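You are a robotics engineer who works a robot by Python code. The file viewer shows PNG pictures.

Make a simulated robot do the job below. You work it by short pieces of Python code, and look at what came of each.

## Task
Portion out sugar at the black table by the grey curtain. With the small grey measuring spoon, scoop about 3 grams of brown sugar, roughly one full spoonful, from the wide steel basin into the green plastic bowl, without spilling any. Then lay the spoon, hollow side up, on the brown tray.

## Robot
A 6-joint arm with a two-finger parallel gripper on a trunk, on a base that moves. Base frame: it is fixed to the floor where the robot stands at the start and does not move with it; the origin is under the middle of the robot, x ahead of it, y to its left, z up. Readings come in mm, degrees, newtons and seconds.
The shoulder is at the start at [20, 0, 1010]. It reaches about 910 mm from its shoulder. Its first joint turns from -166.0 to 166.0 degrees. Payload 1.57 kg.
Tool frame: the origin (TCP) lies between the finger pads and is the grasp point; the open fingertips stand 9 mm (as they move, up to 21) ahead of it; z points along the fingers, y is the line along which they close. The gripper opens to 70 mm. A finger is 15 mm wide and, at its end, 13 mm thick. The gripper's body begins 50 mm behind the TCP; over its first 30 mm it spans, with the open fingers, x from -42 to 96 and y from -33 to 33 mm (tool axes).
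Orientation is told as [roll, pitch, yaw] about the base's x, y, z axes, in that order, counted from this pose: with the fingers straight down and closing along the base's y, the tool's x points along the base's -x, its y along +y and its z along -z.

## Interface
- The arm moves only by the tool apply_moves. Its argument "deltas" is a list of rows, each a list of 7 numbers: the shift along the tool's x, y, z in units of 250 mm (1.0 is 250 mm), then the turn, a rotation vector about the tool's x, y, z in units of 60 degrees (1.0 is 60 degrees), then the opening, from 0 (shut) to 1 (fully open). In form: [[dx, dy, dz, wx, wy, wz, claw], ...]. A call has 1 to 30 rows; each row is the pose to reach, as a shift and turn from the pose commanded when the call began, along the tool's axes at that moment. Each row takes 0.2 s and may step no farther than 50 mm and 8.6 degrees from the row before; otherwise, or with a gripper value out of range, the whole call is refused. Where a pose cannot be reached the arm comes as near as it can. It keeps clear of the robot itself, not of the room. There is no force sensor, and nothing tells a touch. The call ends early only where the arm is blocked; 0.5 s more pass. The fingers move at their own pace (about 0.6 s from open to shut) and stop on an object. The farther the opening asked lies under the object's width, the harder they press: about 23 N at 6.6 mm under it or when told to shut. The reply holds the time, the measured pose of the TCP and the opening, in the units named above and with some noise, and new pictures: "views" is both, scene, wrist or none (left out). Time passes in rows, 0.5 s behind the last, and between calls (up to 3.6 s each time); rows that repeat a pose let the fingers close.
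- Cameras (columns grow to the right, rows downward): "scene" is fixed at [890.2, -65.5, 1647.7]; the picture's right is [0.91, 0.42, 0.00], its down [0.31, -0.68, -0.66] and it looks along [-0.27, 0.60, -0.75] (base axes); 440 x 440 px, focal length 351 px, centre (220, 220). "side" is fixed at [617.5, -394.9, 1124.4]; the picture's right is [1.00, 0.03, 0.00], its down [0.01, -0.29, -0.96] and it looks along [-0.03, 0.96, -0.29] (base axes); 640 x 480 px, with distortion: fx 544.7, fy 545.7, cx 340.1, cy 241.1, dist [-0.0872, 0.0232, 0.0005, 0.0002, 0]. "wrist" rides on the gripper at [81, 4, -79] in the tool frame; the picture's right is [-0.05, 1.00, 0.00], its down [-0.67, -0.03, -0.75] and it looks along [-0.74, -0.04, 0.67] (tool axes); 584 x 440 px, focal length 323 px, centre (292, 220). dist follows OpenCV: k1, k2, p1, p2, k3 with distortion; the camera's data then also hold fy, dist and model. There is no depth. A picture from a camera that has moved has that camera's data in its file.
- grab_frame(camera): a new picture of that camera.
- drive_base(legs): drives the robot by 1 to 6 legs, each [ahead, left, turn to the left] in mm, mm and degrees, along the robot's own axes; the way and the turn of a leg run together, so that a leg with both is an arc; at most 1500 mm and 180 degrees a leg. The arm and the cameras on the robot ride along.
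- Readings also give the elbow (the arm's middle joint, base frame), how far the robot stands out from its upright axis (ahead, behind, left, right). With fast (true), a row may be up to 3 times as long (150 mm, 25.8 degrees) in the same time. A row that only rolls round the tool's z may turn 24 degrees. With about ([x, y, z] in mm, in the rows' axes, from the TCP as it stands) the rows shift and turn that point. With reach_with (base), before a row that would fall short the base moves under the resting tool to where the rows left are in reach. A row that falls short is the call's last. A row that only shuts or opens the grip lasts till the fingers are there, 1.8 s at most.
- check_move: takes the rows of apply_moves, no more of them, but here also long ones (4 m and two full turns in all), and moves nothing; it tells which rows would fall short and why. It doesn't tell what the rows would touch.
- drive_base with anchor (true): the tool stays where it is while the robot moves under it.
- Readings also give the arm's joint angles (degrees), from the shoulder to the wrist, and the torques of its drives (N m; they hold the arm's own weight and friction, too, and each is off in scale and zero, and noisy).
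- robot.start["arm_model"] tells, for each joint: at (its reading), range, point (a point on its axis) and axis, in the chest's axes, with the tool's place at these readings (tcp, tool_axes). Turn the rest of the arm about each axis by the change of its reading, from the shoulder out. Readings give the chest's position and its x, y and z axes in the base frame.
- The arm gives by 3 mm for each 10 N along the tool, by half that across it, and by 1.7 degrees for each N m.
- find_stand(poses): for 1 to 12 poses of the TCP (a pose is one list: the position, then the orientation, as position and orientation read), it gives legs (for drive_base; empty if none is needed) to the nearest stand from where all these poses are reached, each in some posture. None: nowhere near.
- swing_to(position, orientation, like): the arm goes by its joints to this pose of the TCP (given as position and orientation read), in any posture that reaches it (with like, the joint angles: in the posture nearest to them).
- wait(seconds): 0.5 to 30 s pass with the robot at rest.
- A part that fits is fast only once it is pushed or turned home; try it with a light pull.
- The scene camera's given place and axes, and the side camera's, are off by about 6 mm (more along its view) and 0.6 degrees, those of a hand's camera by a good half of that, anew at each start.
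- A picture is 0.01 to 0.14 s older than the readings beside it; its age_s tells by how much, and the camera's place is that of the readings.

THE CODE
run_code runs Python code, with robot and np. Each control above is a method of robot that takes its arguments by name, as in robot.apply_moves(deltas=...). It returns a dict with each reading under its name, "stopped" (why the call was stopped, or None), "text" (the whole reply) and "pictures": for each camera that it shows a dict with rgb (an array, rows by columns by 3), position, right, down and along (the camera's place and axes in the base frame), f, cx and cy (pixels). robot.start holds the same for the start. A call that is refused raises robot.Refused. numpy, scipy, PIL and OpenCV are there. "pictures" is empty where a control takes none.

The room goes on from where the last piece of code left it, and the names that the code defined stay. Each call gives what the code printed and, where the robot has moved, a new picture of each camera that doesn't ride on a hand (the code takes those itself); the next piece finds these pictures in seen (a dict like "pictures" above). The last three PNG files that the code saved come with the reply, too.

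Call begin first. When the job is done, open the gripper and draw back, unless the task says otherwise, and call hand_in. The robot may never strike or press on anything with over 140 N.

Request:
begin()

```text
The code runs in /workdir/runs/start0.
t: 0.0
position: [371.1, 180.7, 1013.7]
orientation: [0.1, 0.0, 0.0]
width: 69.7
joint angles: [-27.2, 5.2, 0.0, 117.4, 0.0, 57.3, 27.2]
joint torques: [-0.27, -13.51, 0.17, -9.19, -0.05, 0.05, 0.06]
elbow: [85.0, 32.9, 1366.9]
robot x, y, heading: [1.9, -0.8, 0.1]
stands out: [427.0, 326.0, 285.0, 285.0]
chest position: [0.3, 1.2, 1009.2]
chest axes: [[1.0, 0.0, -0.0008], [0.0, 1.0, -0.0013], [0.0008, 0.0013, 1.0]]
at 0 s; pictures: scene, side
```

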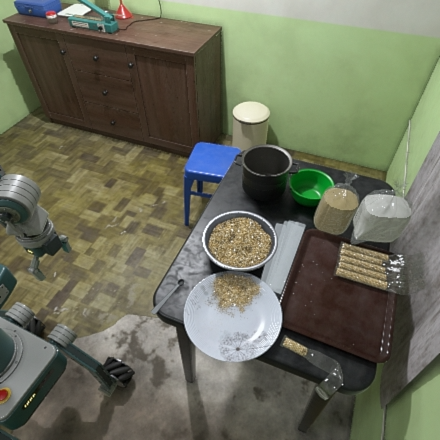

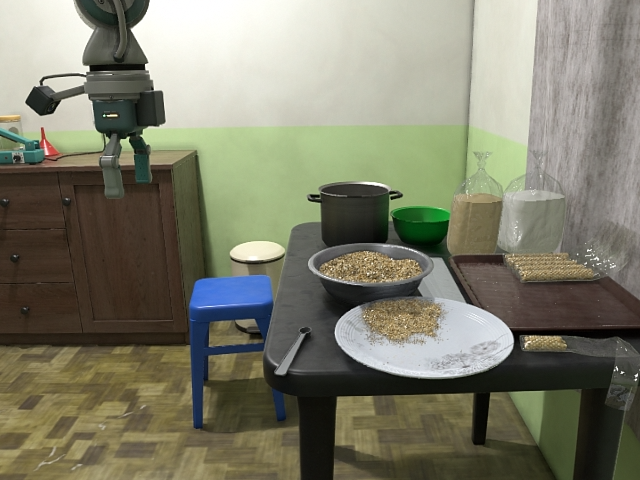

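```python
import cv2, json
from PIL import Image
s=robot.start
for k,v in s.items():
    if k not in('pictures',): print(k, v)
for k,p in s['pictures'].items():
    print(k,{a:b for a,b in p.items() if a!='rgb'})
def save(im,name,box=None,sc=2):
    if box is not None: im=im[box[1]:box[3],box[0]:box[2]]
    Image.fromarray(cv2.resize(im,None,fx=sc,fy=sc,interpolation=cv2.INTER_CUBIC)).save(name)
save(s['pictures']['scene']['rgb'],'a.png',(140,120,440,440),3.5)
save(s['pictures']['side']['rgb'],'b.png',(240,140,640,440),3)
w=robot.grab_frame(camera='wrist')
print(w['text'])
save(w['pictures']['wrist']['rgb'],'c.png')
```

```text
stopped None
text t: 0.0
position: [371.1, 180.7, 1013.7]
orientation: [0.1, 0.0, 0.0]
width: 69.7
joint angles: [-27.2, 5.2, 0.0, 117.4, 0.0, 57.3, 27.2]
joint torques: [-0.27, -13.51, 0.17, -9.19, -0.05, 0.05, 0.06]
elbow: [85.0, 32.9, 1366.9]
robot x, y, heading: [1.9, -0.8, 0.1]
stands out: [427.0, 326.0, 285.0, 285.0]
chest position: [0.3, 1.2, 1009.2]
chest axes: [[1.0, 0.0, -0.0008], [0.0, 1.0, -0.0013], [0.0008, 0.0013, 1.0]]
t 0.0
position [371.1, 180.7, 1013.7]
orientation [0.1, 0.0, 0.0]
width 69.7
joint angles [-27.2, 5.2, 0.0, 117.4, 0.0, 57.3, 27.2]
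joint torques [-0.27, -13.51, 0.17, -9.19, -0.05, 0.05, 0.06]
elbow [85.0, 32.9, 1366.9]
robot x, y, heading [1.9, -0.8, 0.1]
stands out [427.0, 326.0, 285.0, 285.0]
chest position [0.3, 1.2, 1009.2]
chest axes [[1.0, 0.0, -0.0008], [0.0, 1.0, -0.0013], [0.0008, 0.0013, 1.0]]
arm_model {'at': [-27.2, 5.18, 0.0, 117.43, 0.0, 57.33, 27.19], 'range': [[-164.0, 164.0], [-84.0, 118.0], [0.0, 0.0], [2.0, 147.0], [-164.0, 164.0], [-115.0, 115.0], [-172.0, 172.0]], 'point': [[19.3, -1.1, -166.4], [19.2, -1.3, 1.1], [27.8, 3.0, 109.4], [81.6, 30.5, 358.5], [185.6, 84.0, 329.0], [368.1, 177.9, 198.1], [368.2, 178.0, 128.1]], 'axis': [[0.0008, 0.0013, -1.0], [-0.4572, 0.8894, 0.0008], [0.0, 0.0, 0.0], [-0.4572, 0.8894, 0.0008], [0.7497, 0.3858, -0.5378], [-0.4572, 0.8894, 0.0008], [0.0018, 0.0018, -1.0]], 'slides': [False, False, False, False, False, False, False], 'tcp': [368.4, 178.2, 7.0], 'tool_axes': [[-1.0, -0.0002, -0.0018], [-0.0002, 1.0, 0.0018], [0.0018, 0.0018, -1.0]]}
scene {'position': array([ 890.2,  -65.5, 1647.7]), 'right': array([0.909 , 0.4167, 0.    ]), 'down': array([ 0.3138, -0.6844, -0.6581]), 'along': array([-0.2743,  0.5983, -0.7529]), 'f': 350.8, 'cx': 220.0, 'cy': 220.0, 'age_s': 0.081}
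wrist {'position': array([ 290.1,  186.2, 1093. ]), 'right': array([ 0.053 ,  0.9986, -0.0013]), 'down': array([ 0.6657, -0.0344,  0.7455]), 'along': array([ 0.7444, -0.0403, -0.6666]), 'f': 323.3, 'cx': 292.0, 'cy': 220.0, 'age_s': 0.038}
side {'position': array([ 617.5, -394.9, 1124.4]), 'right': array([0.9995, 0.0307, 0.    ]), 'down': array([ 0.009 , -0.2933, -0.956 ]), 'along': array([-0.0293,  0.9555, -0.2935]), 'f': 544.7, 'cx': 340.1, 'cy': 241.1, 'fy': 545.7, 'dist': array([-0.0872,  0.0232,  0.0005,  0.0002,  0.    ]), 'model': 'radial', 'age_s': 0.095}
taken
at 0 s; pictures: a.png, b.png, c.png
```

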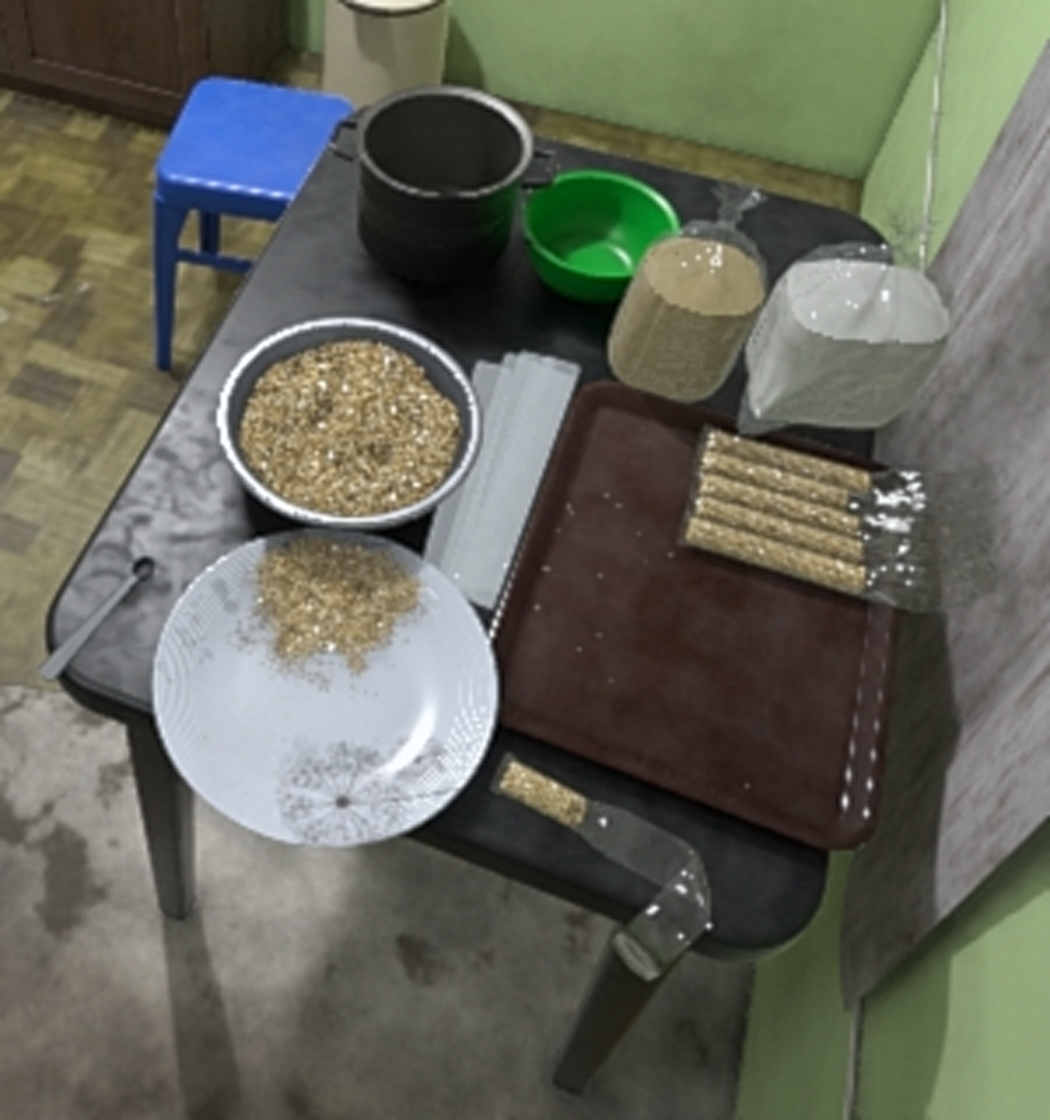

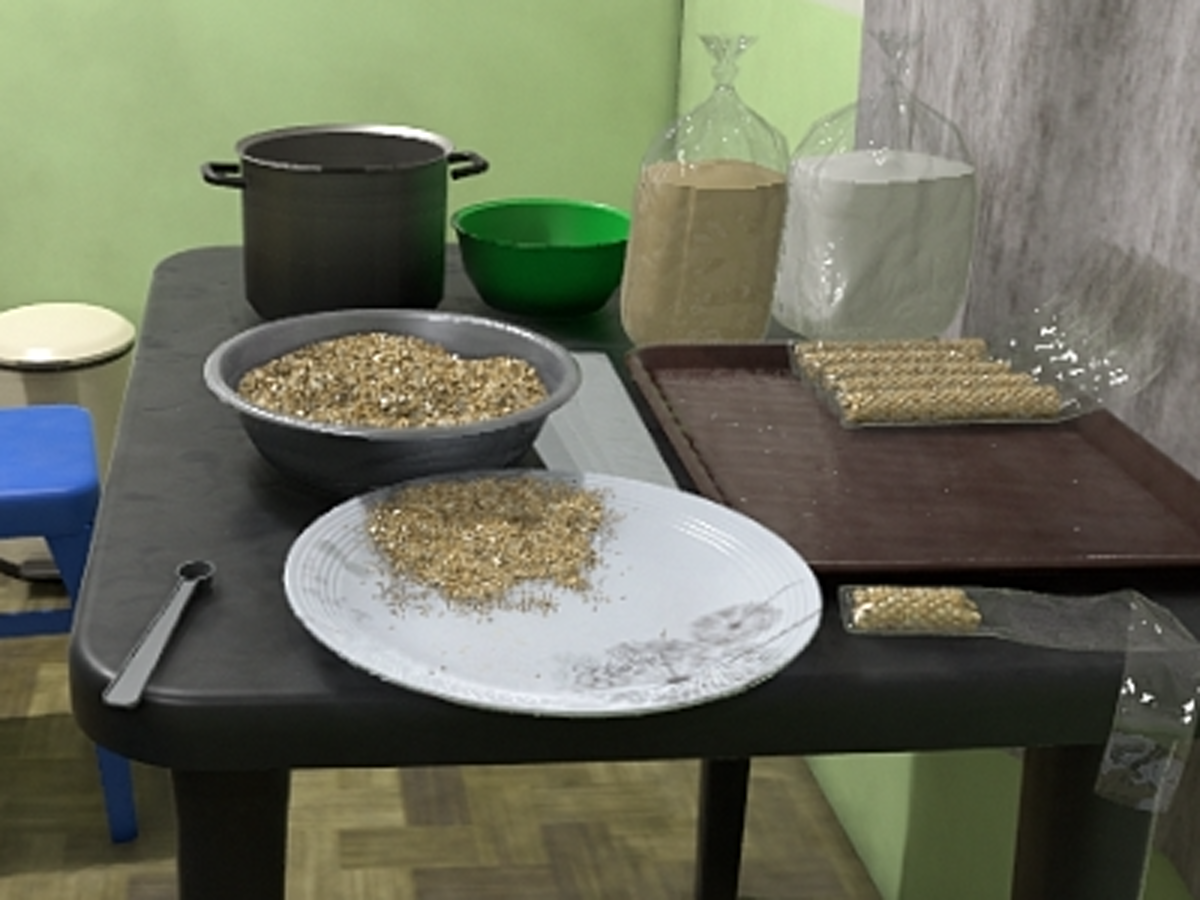

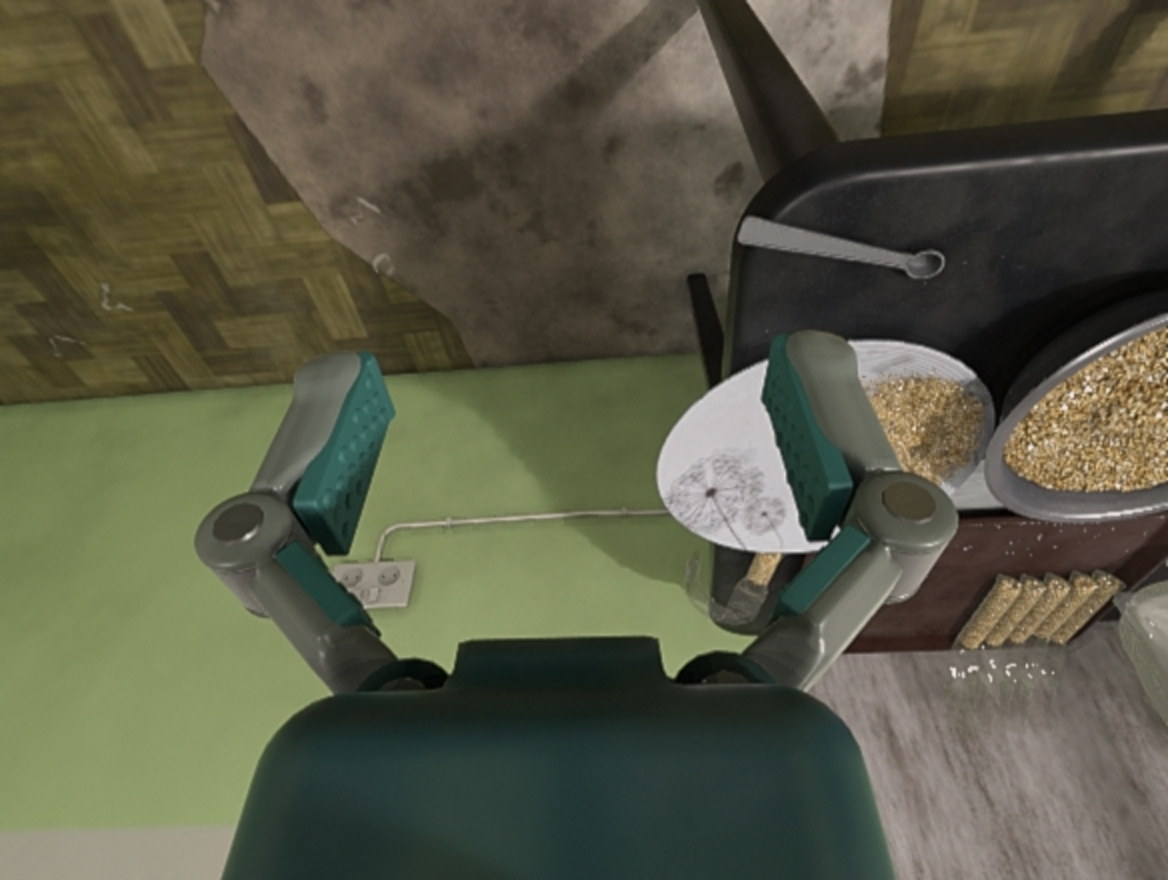

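```python
from scipy.spatial.transform import Rotation as Rot
def ray(c,u,v):
    x=(u-c['cx'])/c['f']; y=(v-c['cy'])/c.get('fy',c['f'])
    if c.get('dist') is not None:
        K=np.array([[c['f'],0,c['cx']],[0,c['fy'],c['cy']],[0,0,1]])
        x,y=cv2.undistortPoints(np.array([[[u,v]]],float),K,np.array(c['dist']))[0,0]
    d=x*np.array(c['right'])+y*np.array(c['down'])+np.array(c['along'])
    return np.array(c['position'],float),d/np.linalg.norm(d)
def proj(c,P):
    P=np.atleast_2d(P)-np.array(c['position'])
    X=np.stack([P@c['right'],P@c['down'],P@c['along']],1)
    x=X[:,0]/X[:,2]; y=X[:,1]/X[:,2]
    if c.get('dist') is not None:
        k1,k2,p1,p2,k3=c['dist']; r2=x*x+y*y; f=1+k1*r2+k2*r2**2+k3*r2**3
        x,y=x*f+2*p1*x*y+p2*(r2+2*x*x), y*f+p1*(r2+2*y*y)+2*p2*x*y
    return np.stack([c['cx']+c['f']*x,c['cy']+c.get('fy',c['f'])*y],1)
def tri(obs):
    A=np.zeros((3,3));b=np.zeros(3);rs=[]
    for c,u,v in obs:
        o,d=ray(c,u,v);M=np.eye(3)-np.outer(d,d);A+=M;b+=M@o;rs.append((o,M))
    P=np.linalg.solve(A,b)
    return P,[round(float(np.linalg.norm(M@(P-o))),1) for o,M in rs]
def onz(c,u,v,z):
    o,d=ray(c,u,v);return o+d*(z-o[2])/d[2]
np.set_printoptions(precision=1,suppress=True)
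SC=s['pictures']['scene'];SD=s['pictures']['side'];W0=w['pictures']['wrist']
A=lambda x,y:(SC,140+x/3.5,120+y/3.5)
B=lambda x,y:(SD,240+x/3,140+y/3)
C=lambda x,y:(W0,x/2,y/2)
print('handle end',tri([A(48,674),B(120,704),C(740,230)]))
print('spoon bowl',tri([A(143,568),B(196,570),C(926,263)]))
print('dandelion',tri([A(343,801),B(677,680),C(710,492)]))
print('basin',tri([A(350,422),B(392,372)]))
print('green',tri([A(602,225),B(545,222)]))
print('pot',tri([A(446,141),B(345,146)]))
print('bag',tri([A(740,195),B(727,42)]))
```

```text
handle end (array([517.1, 276.2, 716. ]), [7.3, 6.7, 2.9])
spoon bowl (array([542.1, 395.7, 725.6]), [8.9, 7.5, 2.7])
dandelion (array([778.7, 278.3, 729.9]), [8.4, 8.4, 3.1])
basin (array([655.1, 579.4, 776.3]), [10.3, 10.3])
green (array([792.1, 915. , 789. ]), [13.7, 13.7])
pot (array([624.7, 893.7, 855.8]), [11.9, 11.9])
bag (array([906.9, 812.7, 953.9]), [11.9, 11.9])
at 0 s; pictures: none, as the robot has not moved
```

```python
from scipy.optimize import least_squares
from scipy.spatial.transform import Slerp
R0=np.diag([-1.,1,-1])
def Rori(o): return Rot.from_euler('xyz',o,degrees=True).as_matrix()@R0
def oriR(R): return Rot.from_matrix(R@R0.T).as_euler('xyz',degrees=True)
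def Rt(az,el,roll=0):
    a,e=np.radians([az,el]);f=np.array([np.cos(a),np.sin(a),0]);up=np.array([0,0,1.])
    z=f*np.cos(e)-up*np.sin(e);x=f*np.sin(e)+up*np.cos(e);y=np.cross(z,x)
    return np.stack([x,y,z],1)@Rot.from_euler('z',roll,degrees=True).as_matrix()
AM=s['arm_model'];IDX=[0,1,3,4,5,6]
LO=np.array([AM['range'][i][0] for i in IDX]);HI=np.array([AM['range'][i][1] for i in IDX])
def fk(q,chest=None,full=False):
    R=np.eye(3);t=np.zeros(3);pts=[]
    for k,i in enumerate(IDX):
        ax=np.array(AM['axis'][i]);ax/=np.linalg.norm(ax);pt=np.array(AM['point'][i])
        pts.append(R@pt+t)
        Ri=Rot.from_rotvec(ax*np.radians(q[k]-AM['at'][i])).as_matrix()
        t=R@(pt-Ri@pt)+t;R=R@Ri
    p=R@np.array(AM['tcp'])+t;Rr=R@np.array(AM['tool_axes']).T
    cp,cR=chest if chest is not None else ST['chest']
    if full: return cp+cR@p,cR@Rr,[cp+cR@x for x in pts]
    return cp+cR@p,cR@Rr
def ik(p,R,q0,chest=None):
    def f(q):
        pp,RR=fk(q,chest);return np.r_[pp-p,200*Rot.from_matrix(RR@R.T).as_rotvec()]
    r=least_squares(f,np.clip(q0,LO+1e-3,HI-1e-3),bounds=(LO,HI));return r.x,np.linalg.norm(r.fun)
def chest_at(x,y,h): return (np.array([x,y,1009.2]),Rot.from_euler('z',h,degrees=True).as_matrix())
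ST={}
def upd(r,sync=False):
    ST['mp']=np.array(r['position']);ST['mR']=Rori(r['orientation']);ST['q']=np.array(r['joint angles'])[IDX]
    ST['chest']=(np.array(r['chest position']),np.array(r['chest axes']).T);ST['w']=r['width'];ST['last']=r
    if sync: ST['p']=ST['mp'].copy();ST['R']=ST['mR'].copy()
upd(s,True);ST['g']=1.0
def rep(r):
    print('t',r['t'],'pos',r['position'],'ori',r['orientation'],'w',r['width'],'q',r['joint angles'],'stopped',r['stopped'])
    print('  err',ST['mp']-ST['p'],np.degrees(Rot.from_matrix(ST['mR']@ST['R'].T).as_rotvec()),'tq',r['joint torques'])
def rows_for(poses):
    return [list((ST['R'].T@(p-ST['p']))/250)+list(np.degrees(Rot.from_matrix(ST['R'].T@R).as_rotvec())/60)+[float(g)] for p,R,g in poses]
def run(poses,quiet=False):
    for i in range(0,len(poses),30):
        ch=poses[i:i+30]
        r=robot.apply_moves(deltas=[[float(x) for x in row] for row in rows_for(ch)])
        ST['p'],ST['R'],ST['g']=np.array(ch[-1][0],float),ch[-1][1].copy(),ch[-1][2]
        upd(r)
        if r['stopped']:
            print(r['text']);upd(r,True);raise RuntimeError('stopped')
    if not quiet: rep(r)
    return r
def seg(p0,R0_,p1,R1,g,step=30,ang=6,about=None,ease=False):
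    a=np.zeros(3) if about is None else np.array(about,float)
    c0=p0+R0_@a;c1=p1+R1@a
    rv=Rot.from_matrix(R1@R0_.T).as_rotvec()
    n=int(max(1,np.ceil(max((np.linalg.norm(c1-c0)+np.linalg.norm(rv)*np.linalg.norm(a))/step,np.degrees(np.linalg.norm(rv))/ang)*(1.5 if ease else 1))))
    out=[]
    for i in range(1,n+1):
        t=i/n
        if ease: t=t*t*(3-2*t)
        R=Rot.from_rotvec(rv*t).as_matrix()@R0_;out.append((c0+(c1-c0)*t-R@a,R,g))
    return out
def goto(p,R=None,g=None,quiet=False,**k):
    return run(seg(ST['p'],ST['R'],np.array(p,float),ST['R'] if R is None else R,ST['g'] if g is None else g,**k),quiet)
def simq(poses,q=None,chest=None,every=1):
    q=ST['q'] if q is None else q
    for i,(p,R,g) in enumerate(poses):
        q,e=ik(p,R,q,chest)
        if i%every==0 or e>1 or i==len(poses)-1: print(i,p,q,round(e,1))
    return q
VIEWS={}
def look(name,sc=2,box=None,cam='wrist',fn=None):
    r=robot.grab_frame(camera=cam);c=r['pictures'][cam];c['tp']=ST['mp'].copy();c['tR']=ST['mR'].copy();VIEWS[name]=c
    save(c['rgb'],fn or name+'.png',box,sc);return c
print(fk(ST['q']))
for nm,uv,z in [('stool',(185,170),450),('stool2',(225,177),450),('stool leg',(187,224),0),('table leg',(190,381),0),('wheel',(120,372),60),('tab far',(245,150),720)]: print(nm,onz(SC,*uv,z))
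P=seg(ST['p'],ST['R'],np.array([525,320,880.]),Rt(78,45),1)
simq(P,every=3)
```

```text
(array([ 369. ,  179.5, 1015.7]), array([[-1., -0.,  0.],
       [-0.,  1.,  0.],
       [-0.,  0., -1.]]))
stool [ 145.7 1123.4  450. ]
stool2 [ 356.  1160.5  450. ]
stool leg [ 118.3 1129.1    0. ]
table leg [565.3 322.7   0. ]
wheel [282.3 214.3  60. ]
tab far [ 484.  1075.6  720. ]
0 [ 379.2  188.  1006.7] [-26.3   8.  115.6   3.3  56.9  29.6] 0.0
3 [403.5 210.  985.6] [-24.   14.4 111.4  13.   55.8  36.8] 0.0
6 [427.8 232.  964.4] [-22.1  20.1 108.2  23.3  53.7  43.6] 0.0
9 [452.1 254.  943.3] [-20.9  25.3 105.9  34.4  50.6  49.7] 0.0
12 [476.4 276.  922.2] [-20.3  30.  104.2  46.5  46.6  54.8] 0.0
15 [500.7 298.  901.1] [-20.4  34.5 103.   60.3  42.1  58.5] 0.0
18 [525. 320. 880.] [-21.5  38.9 101.8  76.1  37.4  60.3] 0.0
at 0 s; pictures: none, as the robot has not moved
```

```python
goto([520,300,900],Rt(78,45))
look('v1')
goto([530,330,810],Rt(78,45))
look('v2')
print({k:v for k,v in VIEWS['v2'].items() if k!='rgb'})
```

```text
t 4.3 pos [519.9, 299.7, 899.7] ori [-0.1, 44.7, -102.0] w 69.7 q [-19.6, 34.8, 0.0, 104.8, 73.3, 38.8, 61.9] stopped None
  err [-0.1 -0.3 -0.3] [-0.3  0.1  0.1] tq [-0.61, -22.5, 0.1, -8.06, 0.57, 0.53, 0.07]
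t 6.4 pos [528.2, 329.3, 811.5] ori [0.0, 44.5, -102.0] w 69.7 q [-22.3, 47.0, 0.0, 99.8, 84.5, 35.7, 50.6] stopped None
  err [-1.8 -0.7  1.5] [-0.5  0.1  0. ] tq [-0.08, -24.74, 0.3, -7.28, 0.4, 0.77, 0.02]
{'position': array([533.4, 330.3, 925.1]), 'right': array([ 1. , -0.2, -0. ]), 'down': array([-0.2, -1. ,  0.1]), 'along': array([-0.1, -0.1, -1. ]), 'f': 323.3, 'cx': 292.0, 'cy': 220.0, 'age_s': 0.049, 'tp': array([528.2, 329.3, 811.5]), 'tR': array([[ 0.1,  1. ,  0.1],
       [ 0.7, -0.2,  0.7],
       [ 0.7, -0. , -0.7]])}
at 6 s; pictures: scene, side, v1.png, v2.png
```

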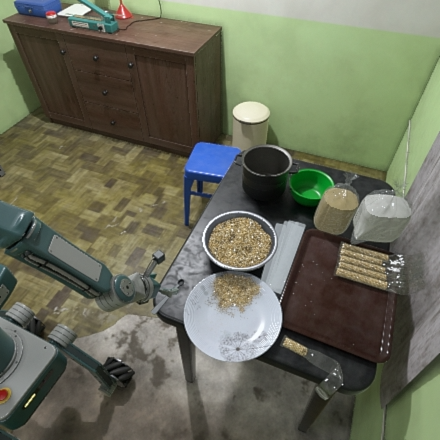

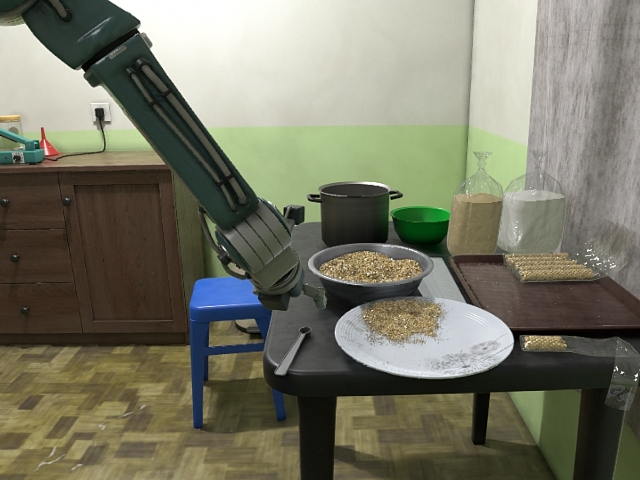

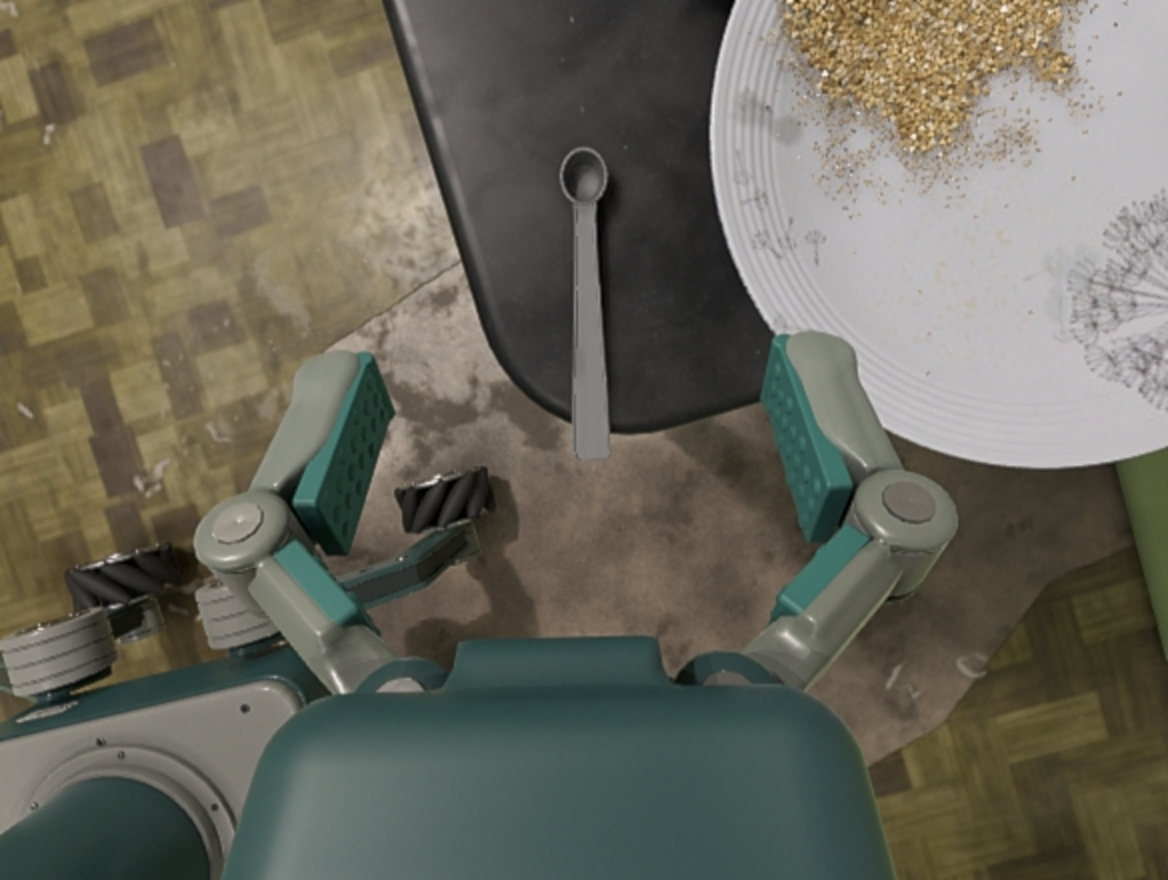

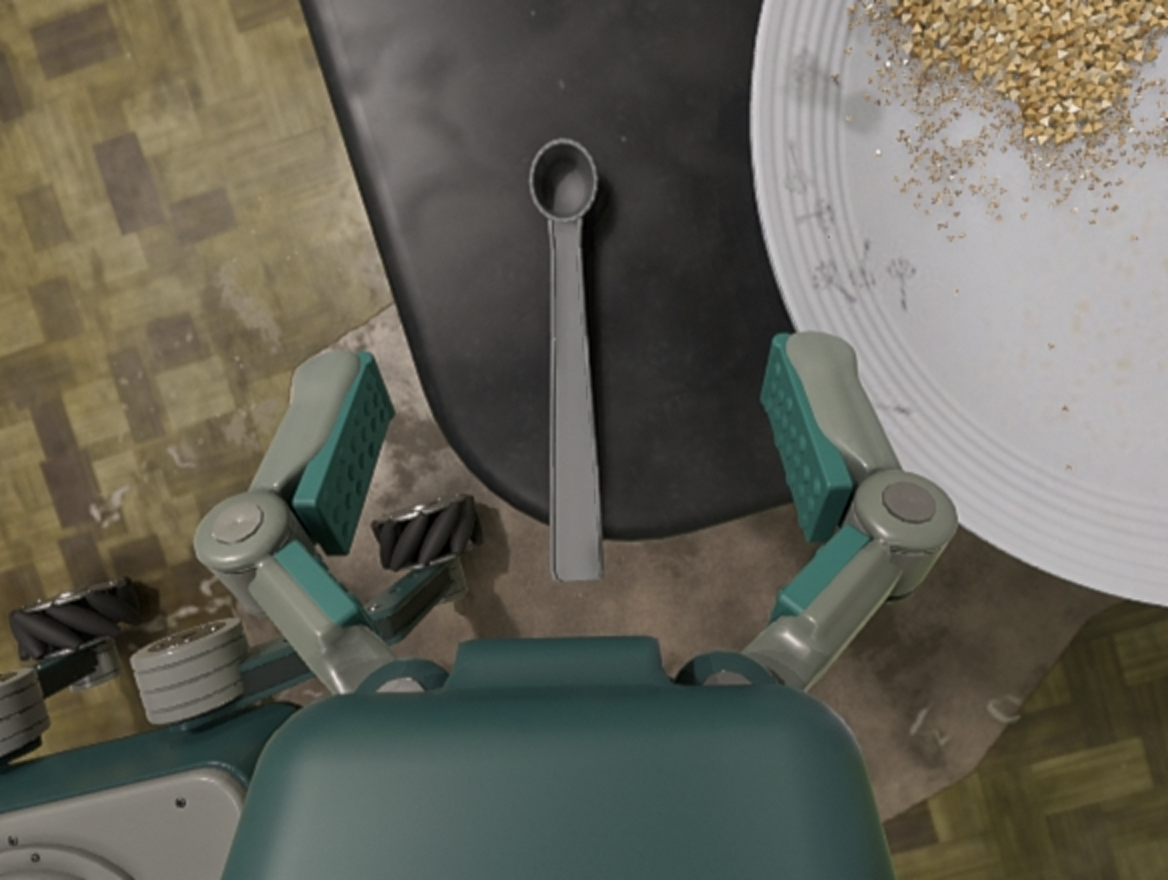

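```python
goto([460,345,810],Rt(78,45));look('v3')
goto([600,315,820],Rt(78,45));look('v4')
goto([530,380,820],Rt(78,70));look('v5')
```

```text
t 7.4 pos [458.4, 343.8, 811.6] ori [0.1, 44.5, -102.0] w 69.7 q [-27.3, 41.7, 0.0, 112.3, 99.5, 33.4, 37.8] stopped None
  err [-1.6 -1.2  1.6] [-0.5  0.  -0.1] tq [-0.32, -22.25, 0.08, -6.79, 0.19, 0.93, 0.11]
t 8.8 pos [597.9, 313.5, 822.5] ori [-0.3, 44.6, -102.0] w 69.7 q [-18.2, 52.4, 0.0, 85.7, 70.7, 40.2, 63.8] stopped None
  err [-2.1 -1.5  2.5] [-0.3  0.3  0.2] tq [-0.57, -26.43, 0.13, -8.41, 0.59, 0.4, -0.01]
t 10.2 pos [529.0, 379.6, 823.1] ori [0.2, 19.7, -101.9] w 69.7 q [-32.4, 48.5, 0.0, 84.4, 24.5, 35.2, 115.7] stopped None
  err [-1.  -0.4  3.1] [-0.3 -0.1  0. ] tq [-0.18, -25.74, 0.22, -8.94, 0.16, -0.12, 0.1]
at 10 s; pictures: scene, side, v3.png, v4.png, v5.png
```

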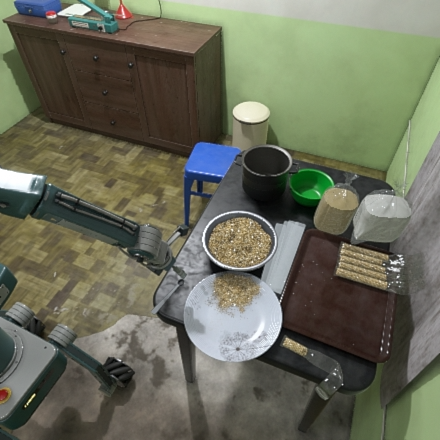

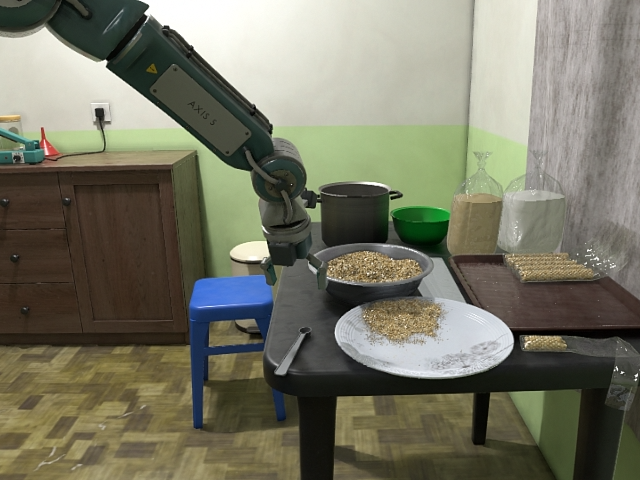

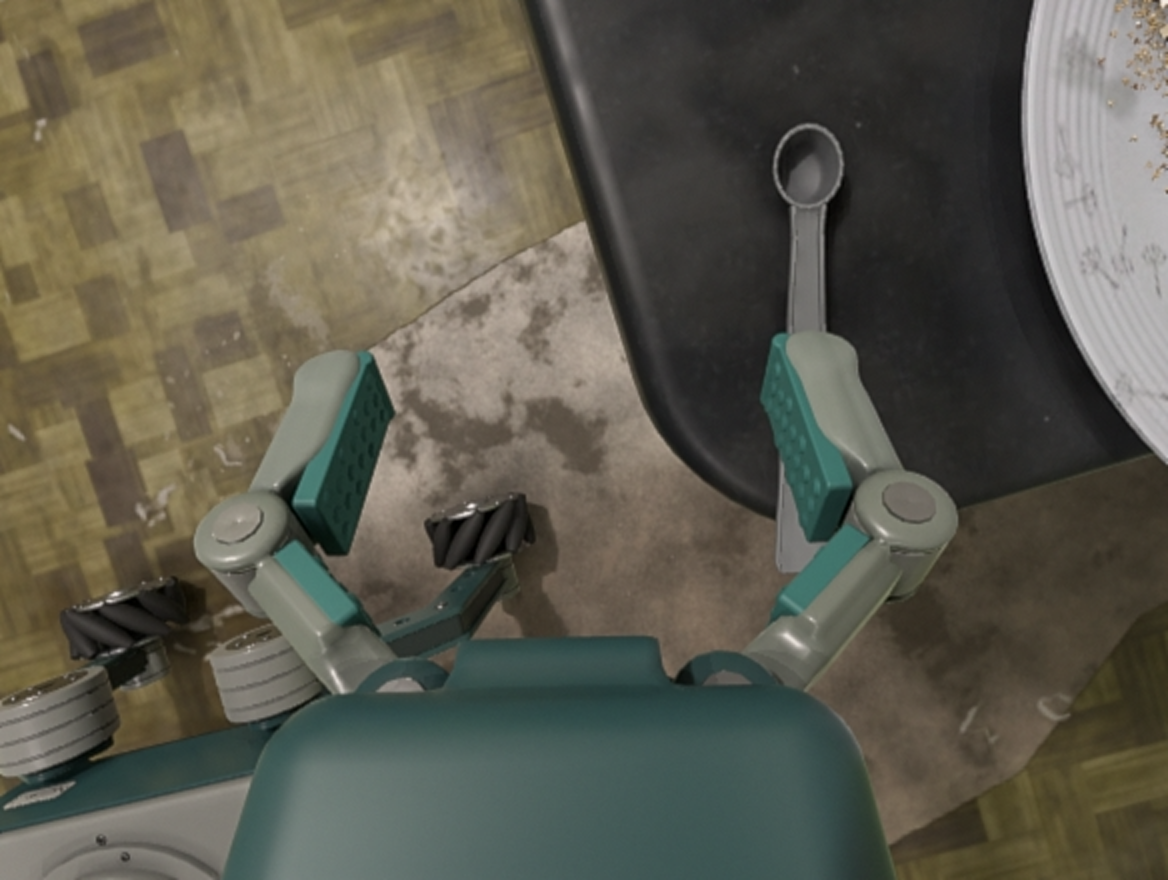

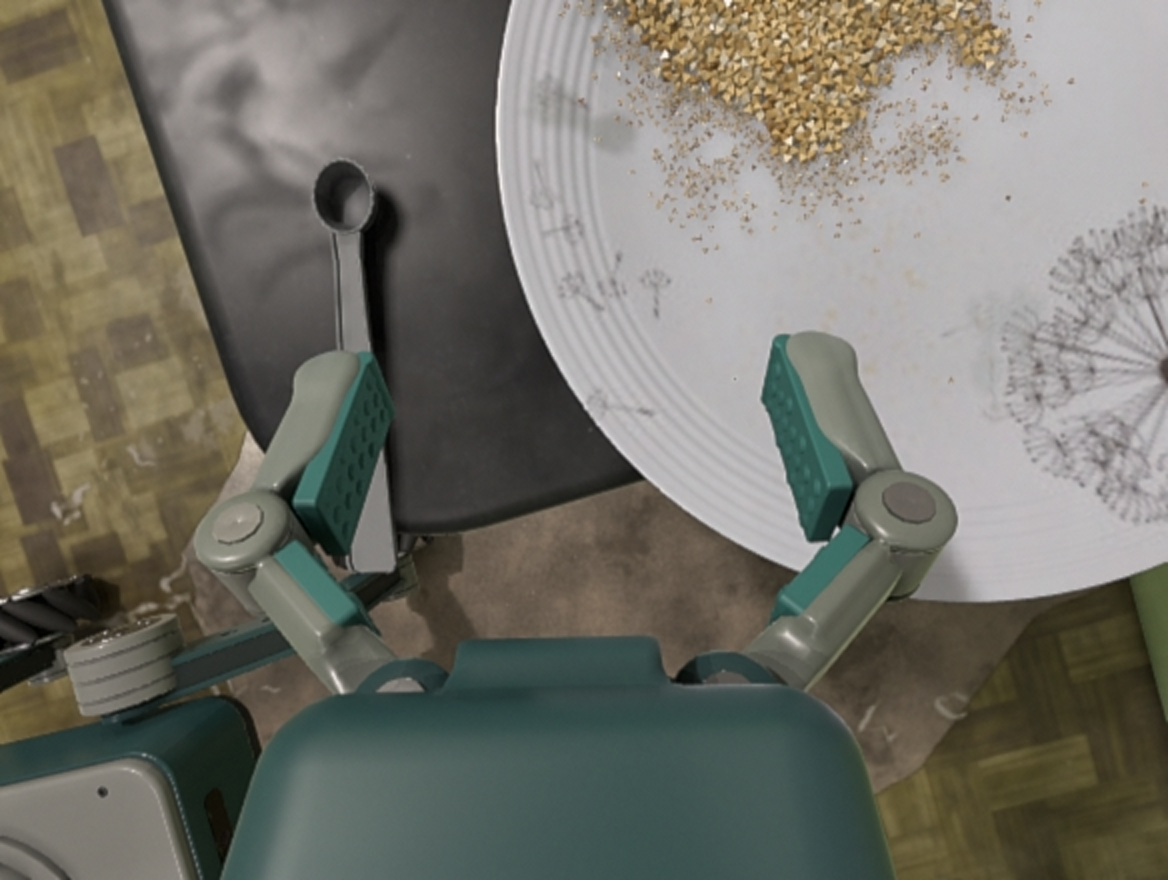

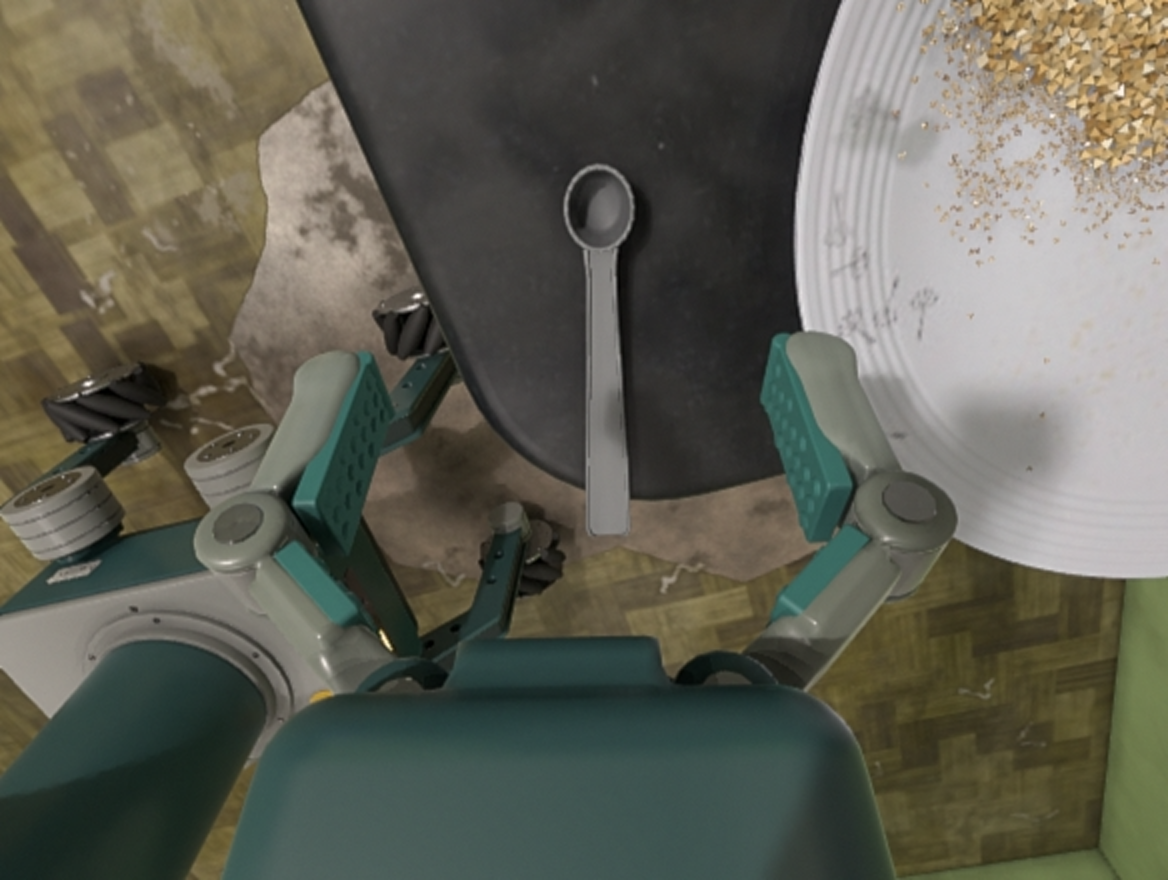

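```python
V=lambda n,x,y:(VIEWS[n],x/2,y/2)
VIEWS['v0']=W0;W0['tp']=np.array(s['position']);W0['tR']=Rori(s['orientation'])
OB={'bowl':[('v0',926,263),('v1',584,177),('v2',563.5,180),('v3',808.5,166),('v4',343.5,196),('v5',599,207)],
'tip':[('v1',583,147),('v2',563,138.5),('v3',808,123.5),('v4',342,158),('v5',598,164)],
'neck':[('v1',585,207),('v2',565,221),('v3',808,209),('v4',346,234),('v5',601,250)],
'end':[('v0',739,229),('v1',592,459),('v2',578,580),('v3',802,571),('v4',373,572),('v5',609,535)],
'speck1':[('v1',625,147),('v2',624,139),('v5',661,146)],
'speck2':[('v2',561,85),('v3',796,69),('v4',350,104),('v5',594,80),('v1',583,110)],
'platespeck':[('v2',957,291),('v4',709,300),('v5',971,315),('v1',877,254)],
'platespeck2':[('v2',1065,408),('v4',811,408),('v5',1042,414)][::2]}
for k,o in OB.items(): print(k,tri([V(*x) for x in o]))
for n in ['v1','v2','v5']:
    c=VIEWS[n];print(n,c['tR'].T@(c['position']-c['tp']), np.round(c['tR'].T@np.stack([c['right'],c['down'],c['along']],1),3).tolist())
save(VIEWS['v2']['rgb'],'a.png',(250,55,320,125),12)
save(VIEWS['v4']['rgb'],'b.png',(140,65,210,185),8)
save(s['pictures']['side']['rgb'],'c.png',(260,315,330,385),12)
```

```text
bowl (array([536.5, 396.5, 728. ]), [2.1, 1.2, 0.5, 1.3, 1.0, 0.5])
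tip (array([538.9, 408.5, 728.3]), [1.3, 0.2, 1.1, 0.3, 0.5])
neck (array([533.7, 385. , 727.4]), [1.8, 0.2, 0.9, 1.0, 0.3])
end (array([509.8, 275.3, 718.8]), [3.4, 0.7, 0.6, 1.8, 1.2, 0.6])
speck1 (array([557.9, 407.2, 718.2]), [0.9, 0.4, 0.4])
speck2 (array([543.1, 428.7, 717.9]), [0.6, 1.0, 0.9, 0.3, 1.9])
platespeck (array([643.1, 335.1, 727.8]), [2.3, 3.3, 2.6, 8.0])
platespeck2 (array([664.1, 294.3, 727.1]), [0.0, 0.0])
v1 [ 81.6   4.3 -80.5] [[-0.053, -0.665, -0.745], [0.999, -0.037, -0.039], [-0.001, -0.746, 0.666]]
v2 [ 81.1   4.9 -79.6] [[-0.055, -0.666, -0.744], [0.999, -0.036, -0.041], [0.0, -0.745, 0.667]]
v5 [ 80.1   4.1 -79.8] [[-0.055, -0.666, -0.744], [0.998, -0.036, -0.041], [0.001, -0.745, 0.667]]
at 10 s; pictures: a.png, b.png, c.png
```

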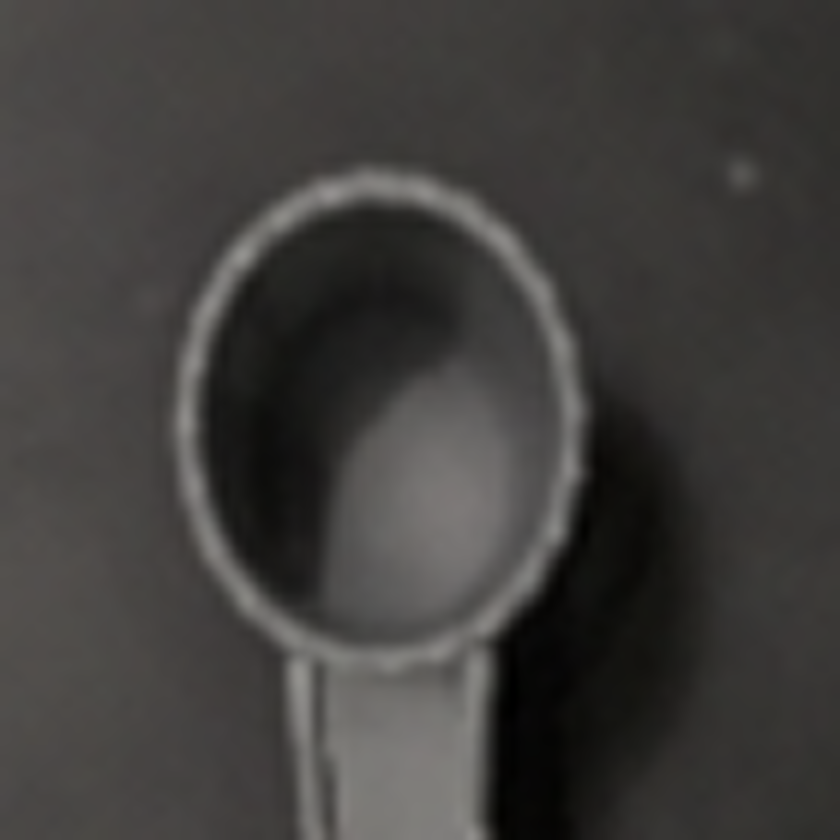

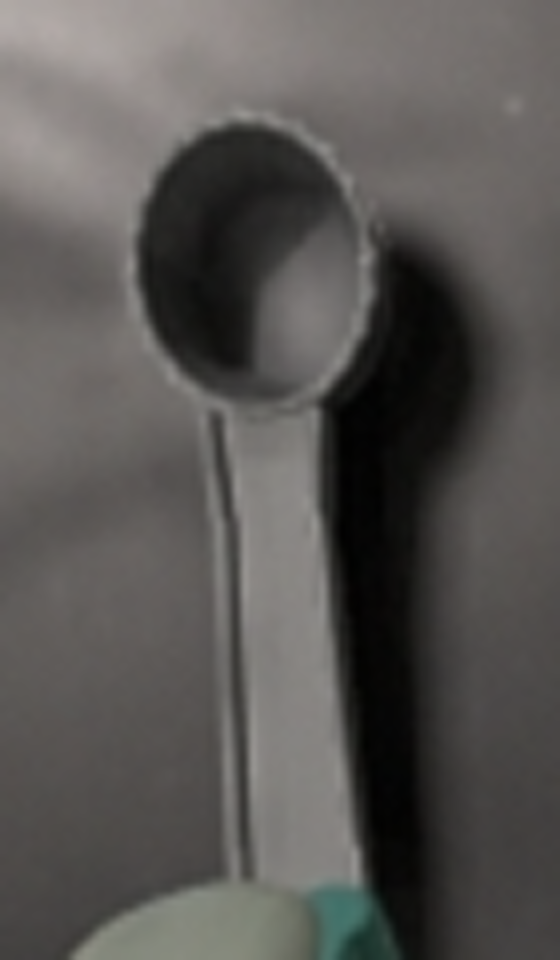

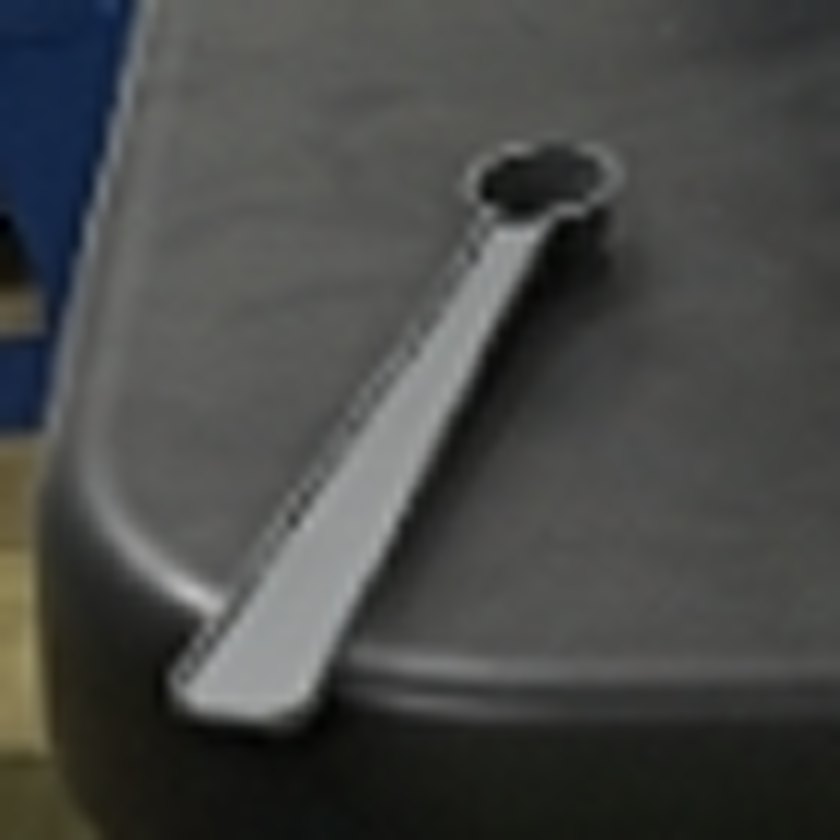

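```python
for st in [(130,450,0),(150,480,0),(150,400,0)]:
    ch=chest_at(*st);print(st)
    for nm,p,R in [('grasp',[522,330,737],Rt(77.6,35)),('lookgreen',[790,900,950],Rt(70,45)),('scoop',[640,530,830],Rt(70,70)),('lvl',[640,530,810],Rt(70,35)),('green0',[770,840,830],Rt(75,35)),('g90',[770,840,840],Rt(75,25,90)),('g180',[770,840,850],Rt(75,15,180)),('g-90',[770,840,840],Rt(75,25,-90)),('tray',[900,480,745],Rt(30,35)),('tray',[900,480,745],Rt(60,35))]:
        q,e=ik(np.array(p,float),R,np.array([0,45,90,70,50,50]),ch);print('  ',nm,q,round(e,1))
```

```text
(130, 450, 0)
   grasp [ 38.7  54.9 112.3  56.7  61.3  13.1] 0.0
   lookgreen [-28.6  58.1  51.6  43.7  42.5 112.8] 0.0
   scoop [ -2.4  34.9 111.3  37.2  31.4  80.7] 0.0
   lvl [  8.6  44.6 114.9  86.5  53.5  25.2] 0.0
   green0 [-22.5  61.5  70.5  81.7  41.   64.1] 0.0
   g90 [-21.2  62.1  72.9  96.1  47.3 141. ] 0.0
   g180 [ -20.4   63.7   73.9  106.7   55.3 -137.9] 0.0
   g-90 [-21.2  62.1  72.9  96.1  47.3 -39. ] 0.0
   tray [  4.4  69.9  69.  105.9  28.7  50.5] 0.0
   tray [ 8.8 81.7 42.8 68.1 55.3 69.2] 0.0
(150, 480, 0)
   grasp [ 43.4  55.2 111.4  52.2  62.6  13. ] 0.0
   lookgreen [-27.1  51.5  64.4  49.4  39.3 104.6] 0.0
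   scoop [  1.3  32.9 115.5  38.9  31.   75.2] 0.0
   lvl [ 13.   43.6 117.7  83.7  54.8  22.9] 0.0
   green0 [-20.5  57.4  79.4  85.9  41.9  56.6] 0.0
   g90 [-19.2  58.3  81.4  98.6  49.3 135. ] 0.0
   g180 [ -18.3   60.1   82.1  107.8   58.  -142.8] 0.0
   g-90 [-19.2  58.3  81.4  98.6  49.3 -45. ] 0.0
   tray [  7.4  67.7  74.2 107.6  31.4  45.8] 0.0
   tray [11.7 78.2 50.3 69.5 56.  63.7] 0.0
(150, 400, 0)
   grasp [ 34.8  52.9 120.8  63.8  57.5   6.9] 0.0
   lookgreen [-33.1  60.3  47.4  40.2  41.1 119.6] 0.0
   scoop [ -8.8  33.4 114.4  39.5  28.   84.3] 0.0
   lvl [  2.2  42.9 119.7  94.9  51.5  21.3] 0.0
   green0 [-27.4  61.9  69.5  83.8  37.5  65.6] 0.0
   g90 [-26.2  62.4  72.3  99.8  43.8 140.7] 0.0
   g180 [ -25.4   63.8   73.5  111.1   52.  -139.1] 0.0
   g-90 [-26.2  62.4  72.3  99.8  43.8 -39.3] 0.0
   tray [ -0.3  67.1  75.7 118.3  27.4  40.5] 0.0
   tray [ 4.8 75.9 55.3 74.7 50.1 62.4] 0.0
at 10 s; pictures: none, as the robot has not moved
```

```python
goto([400,200,1020],Rt(60,50))
r=robot.drive_base(legs=[[40,460,0],[95,0,0]]);upd(r,True);print(r['text'])
```

```text
t 12.7 pos [397.7, 199.4, 1022.5] ori [0.4, 40.0, -119.8] w 69.7 q [-16.4, -1.2, 0.0, 131.5, 57.4, 31.5, 90.8] stopped None
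  err [-2.3 -0.6  2.5] [-0.2 -0.3 -0.1] tq [-0.73, -10.65, 0.22, -9.71, 0.33, 0.04, 0.12]
t: 16.7
position: [534.5, 655.7, 1022.0]
orientation: [0.3, 39.9, -120.0]
width: 69.7
joint angles: [-16.5, -1.2, 0.0, 131.4, 57.3, 31.5, 90.8]
joint torques: [0.54, -11.78, 0.21, -9.26, 0.32, 0.11, 0.05]
elbow: [188.5, 466.1, 1375.5]
robot x, y, heading: [139.4, 455.0, -0.2]
stands out: [444.0, 355.0, 307.0, 305.0]
chest position: [137.6, 458.0, 1007.9]
chest axes: [[1.0, -0.0032, -0.0007], [0.0032, 1.0, -0.0022], [0.0007, 0.0022, 1.0]]
at 17 s; pictures: scene, side
```

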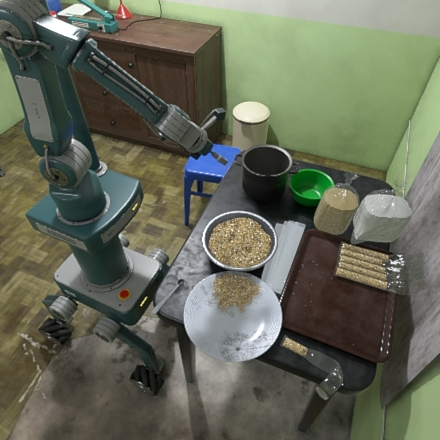

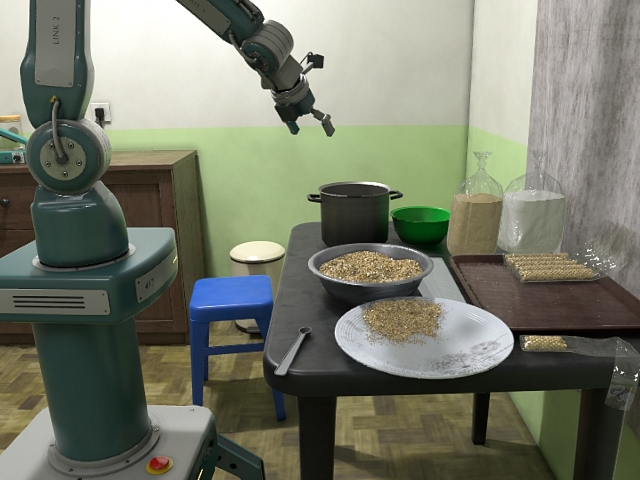

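```python
def settle(n=2): return run([(ST['p'],ST['R'],ST['g'])]*n,True)
goto([740,800,1020],Rt(70,42));settle();look('g1')
goto([770,870,940],Rt(70,42));settle();look('g2')
goto([690,830,960],Rt(50,42));settle();look('g3')
```

```text
t 18.9 pos [742.5, 798.7, 1019.9] ori [0.1, 48.1, -109.8] w 69.7 q [-21.3, 35.2, 0.0, 82.7, 57.4, 41.9, 93.1] stopped None
  err [ 2.5 -1.3 -0.1] [ 0.1 -0.1  0.1] tq [-0.53, -24.43, 0.2, -9.96, 0.71, 0.05, 0.07]
t 20.6 pos [771.0, 870.0, 940.7] ori [0.1, 48.1, -109.8] w 69.7 q [-26.5, 49.3, 0.0, 70.8, 59.4, 36.8, 93.9] stopped None
  err [1.  0.  0.7] [ 0.1 -0.1  0.1] tq [0.29, -28.14, 0.18, -10.0, 0.66, -0.15, 0.03]
t 22.4 pos [690.4, 831.5, 959.8] ori [0.2, 48.0, -129.9] w 69.7 q [-31.2, 31.5, 0.0, 100.1, 82.3, 14.1, 85.0] stopped None
  err [ 0.4  1.5 -0.2] [-0.1 -0.1 -0. ] tq [-0.1, -22.56, 0.2, -9.5, 0.22, 0.22, 0.05]
at 23 s; pictures: scene, side, g1.png, g2.png, g3.png
```

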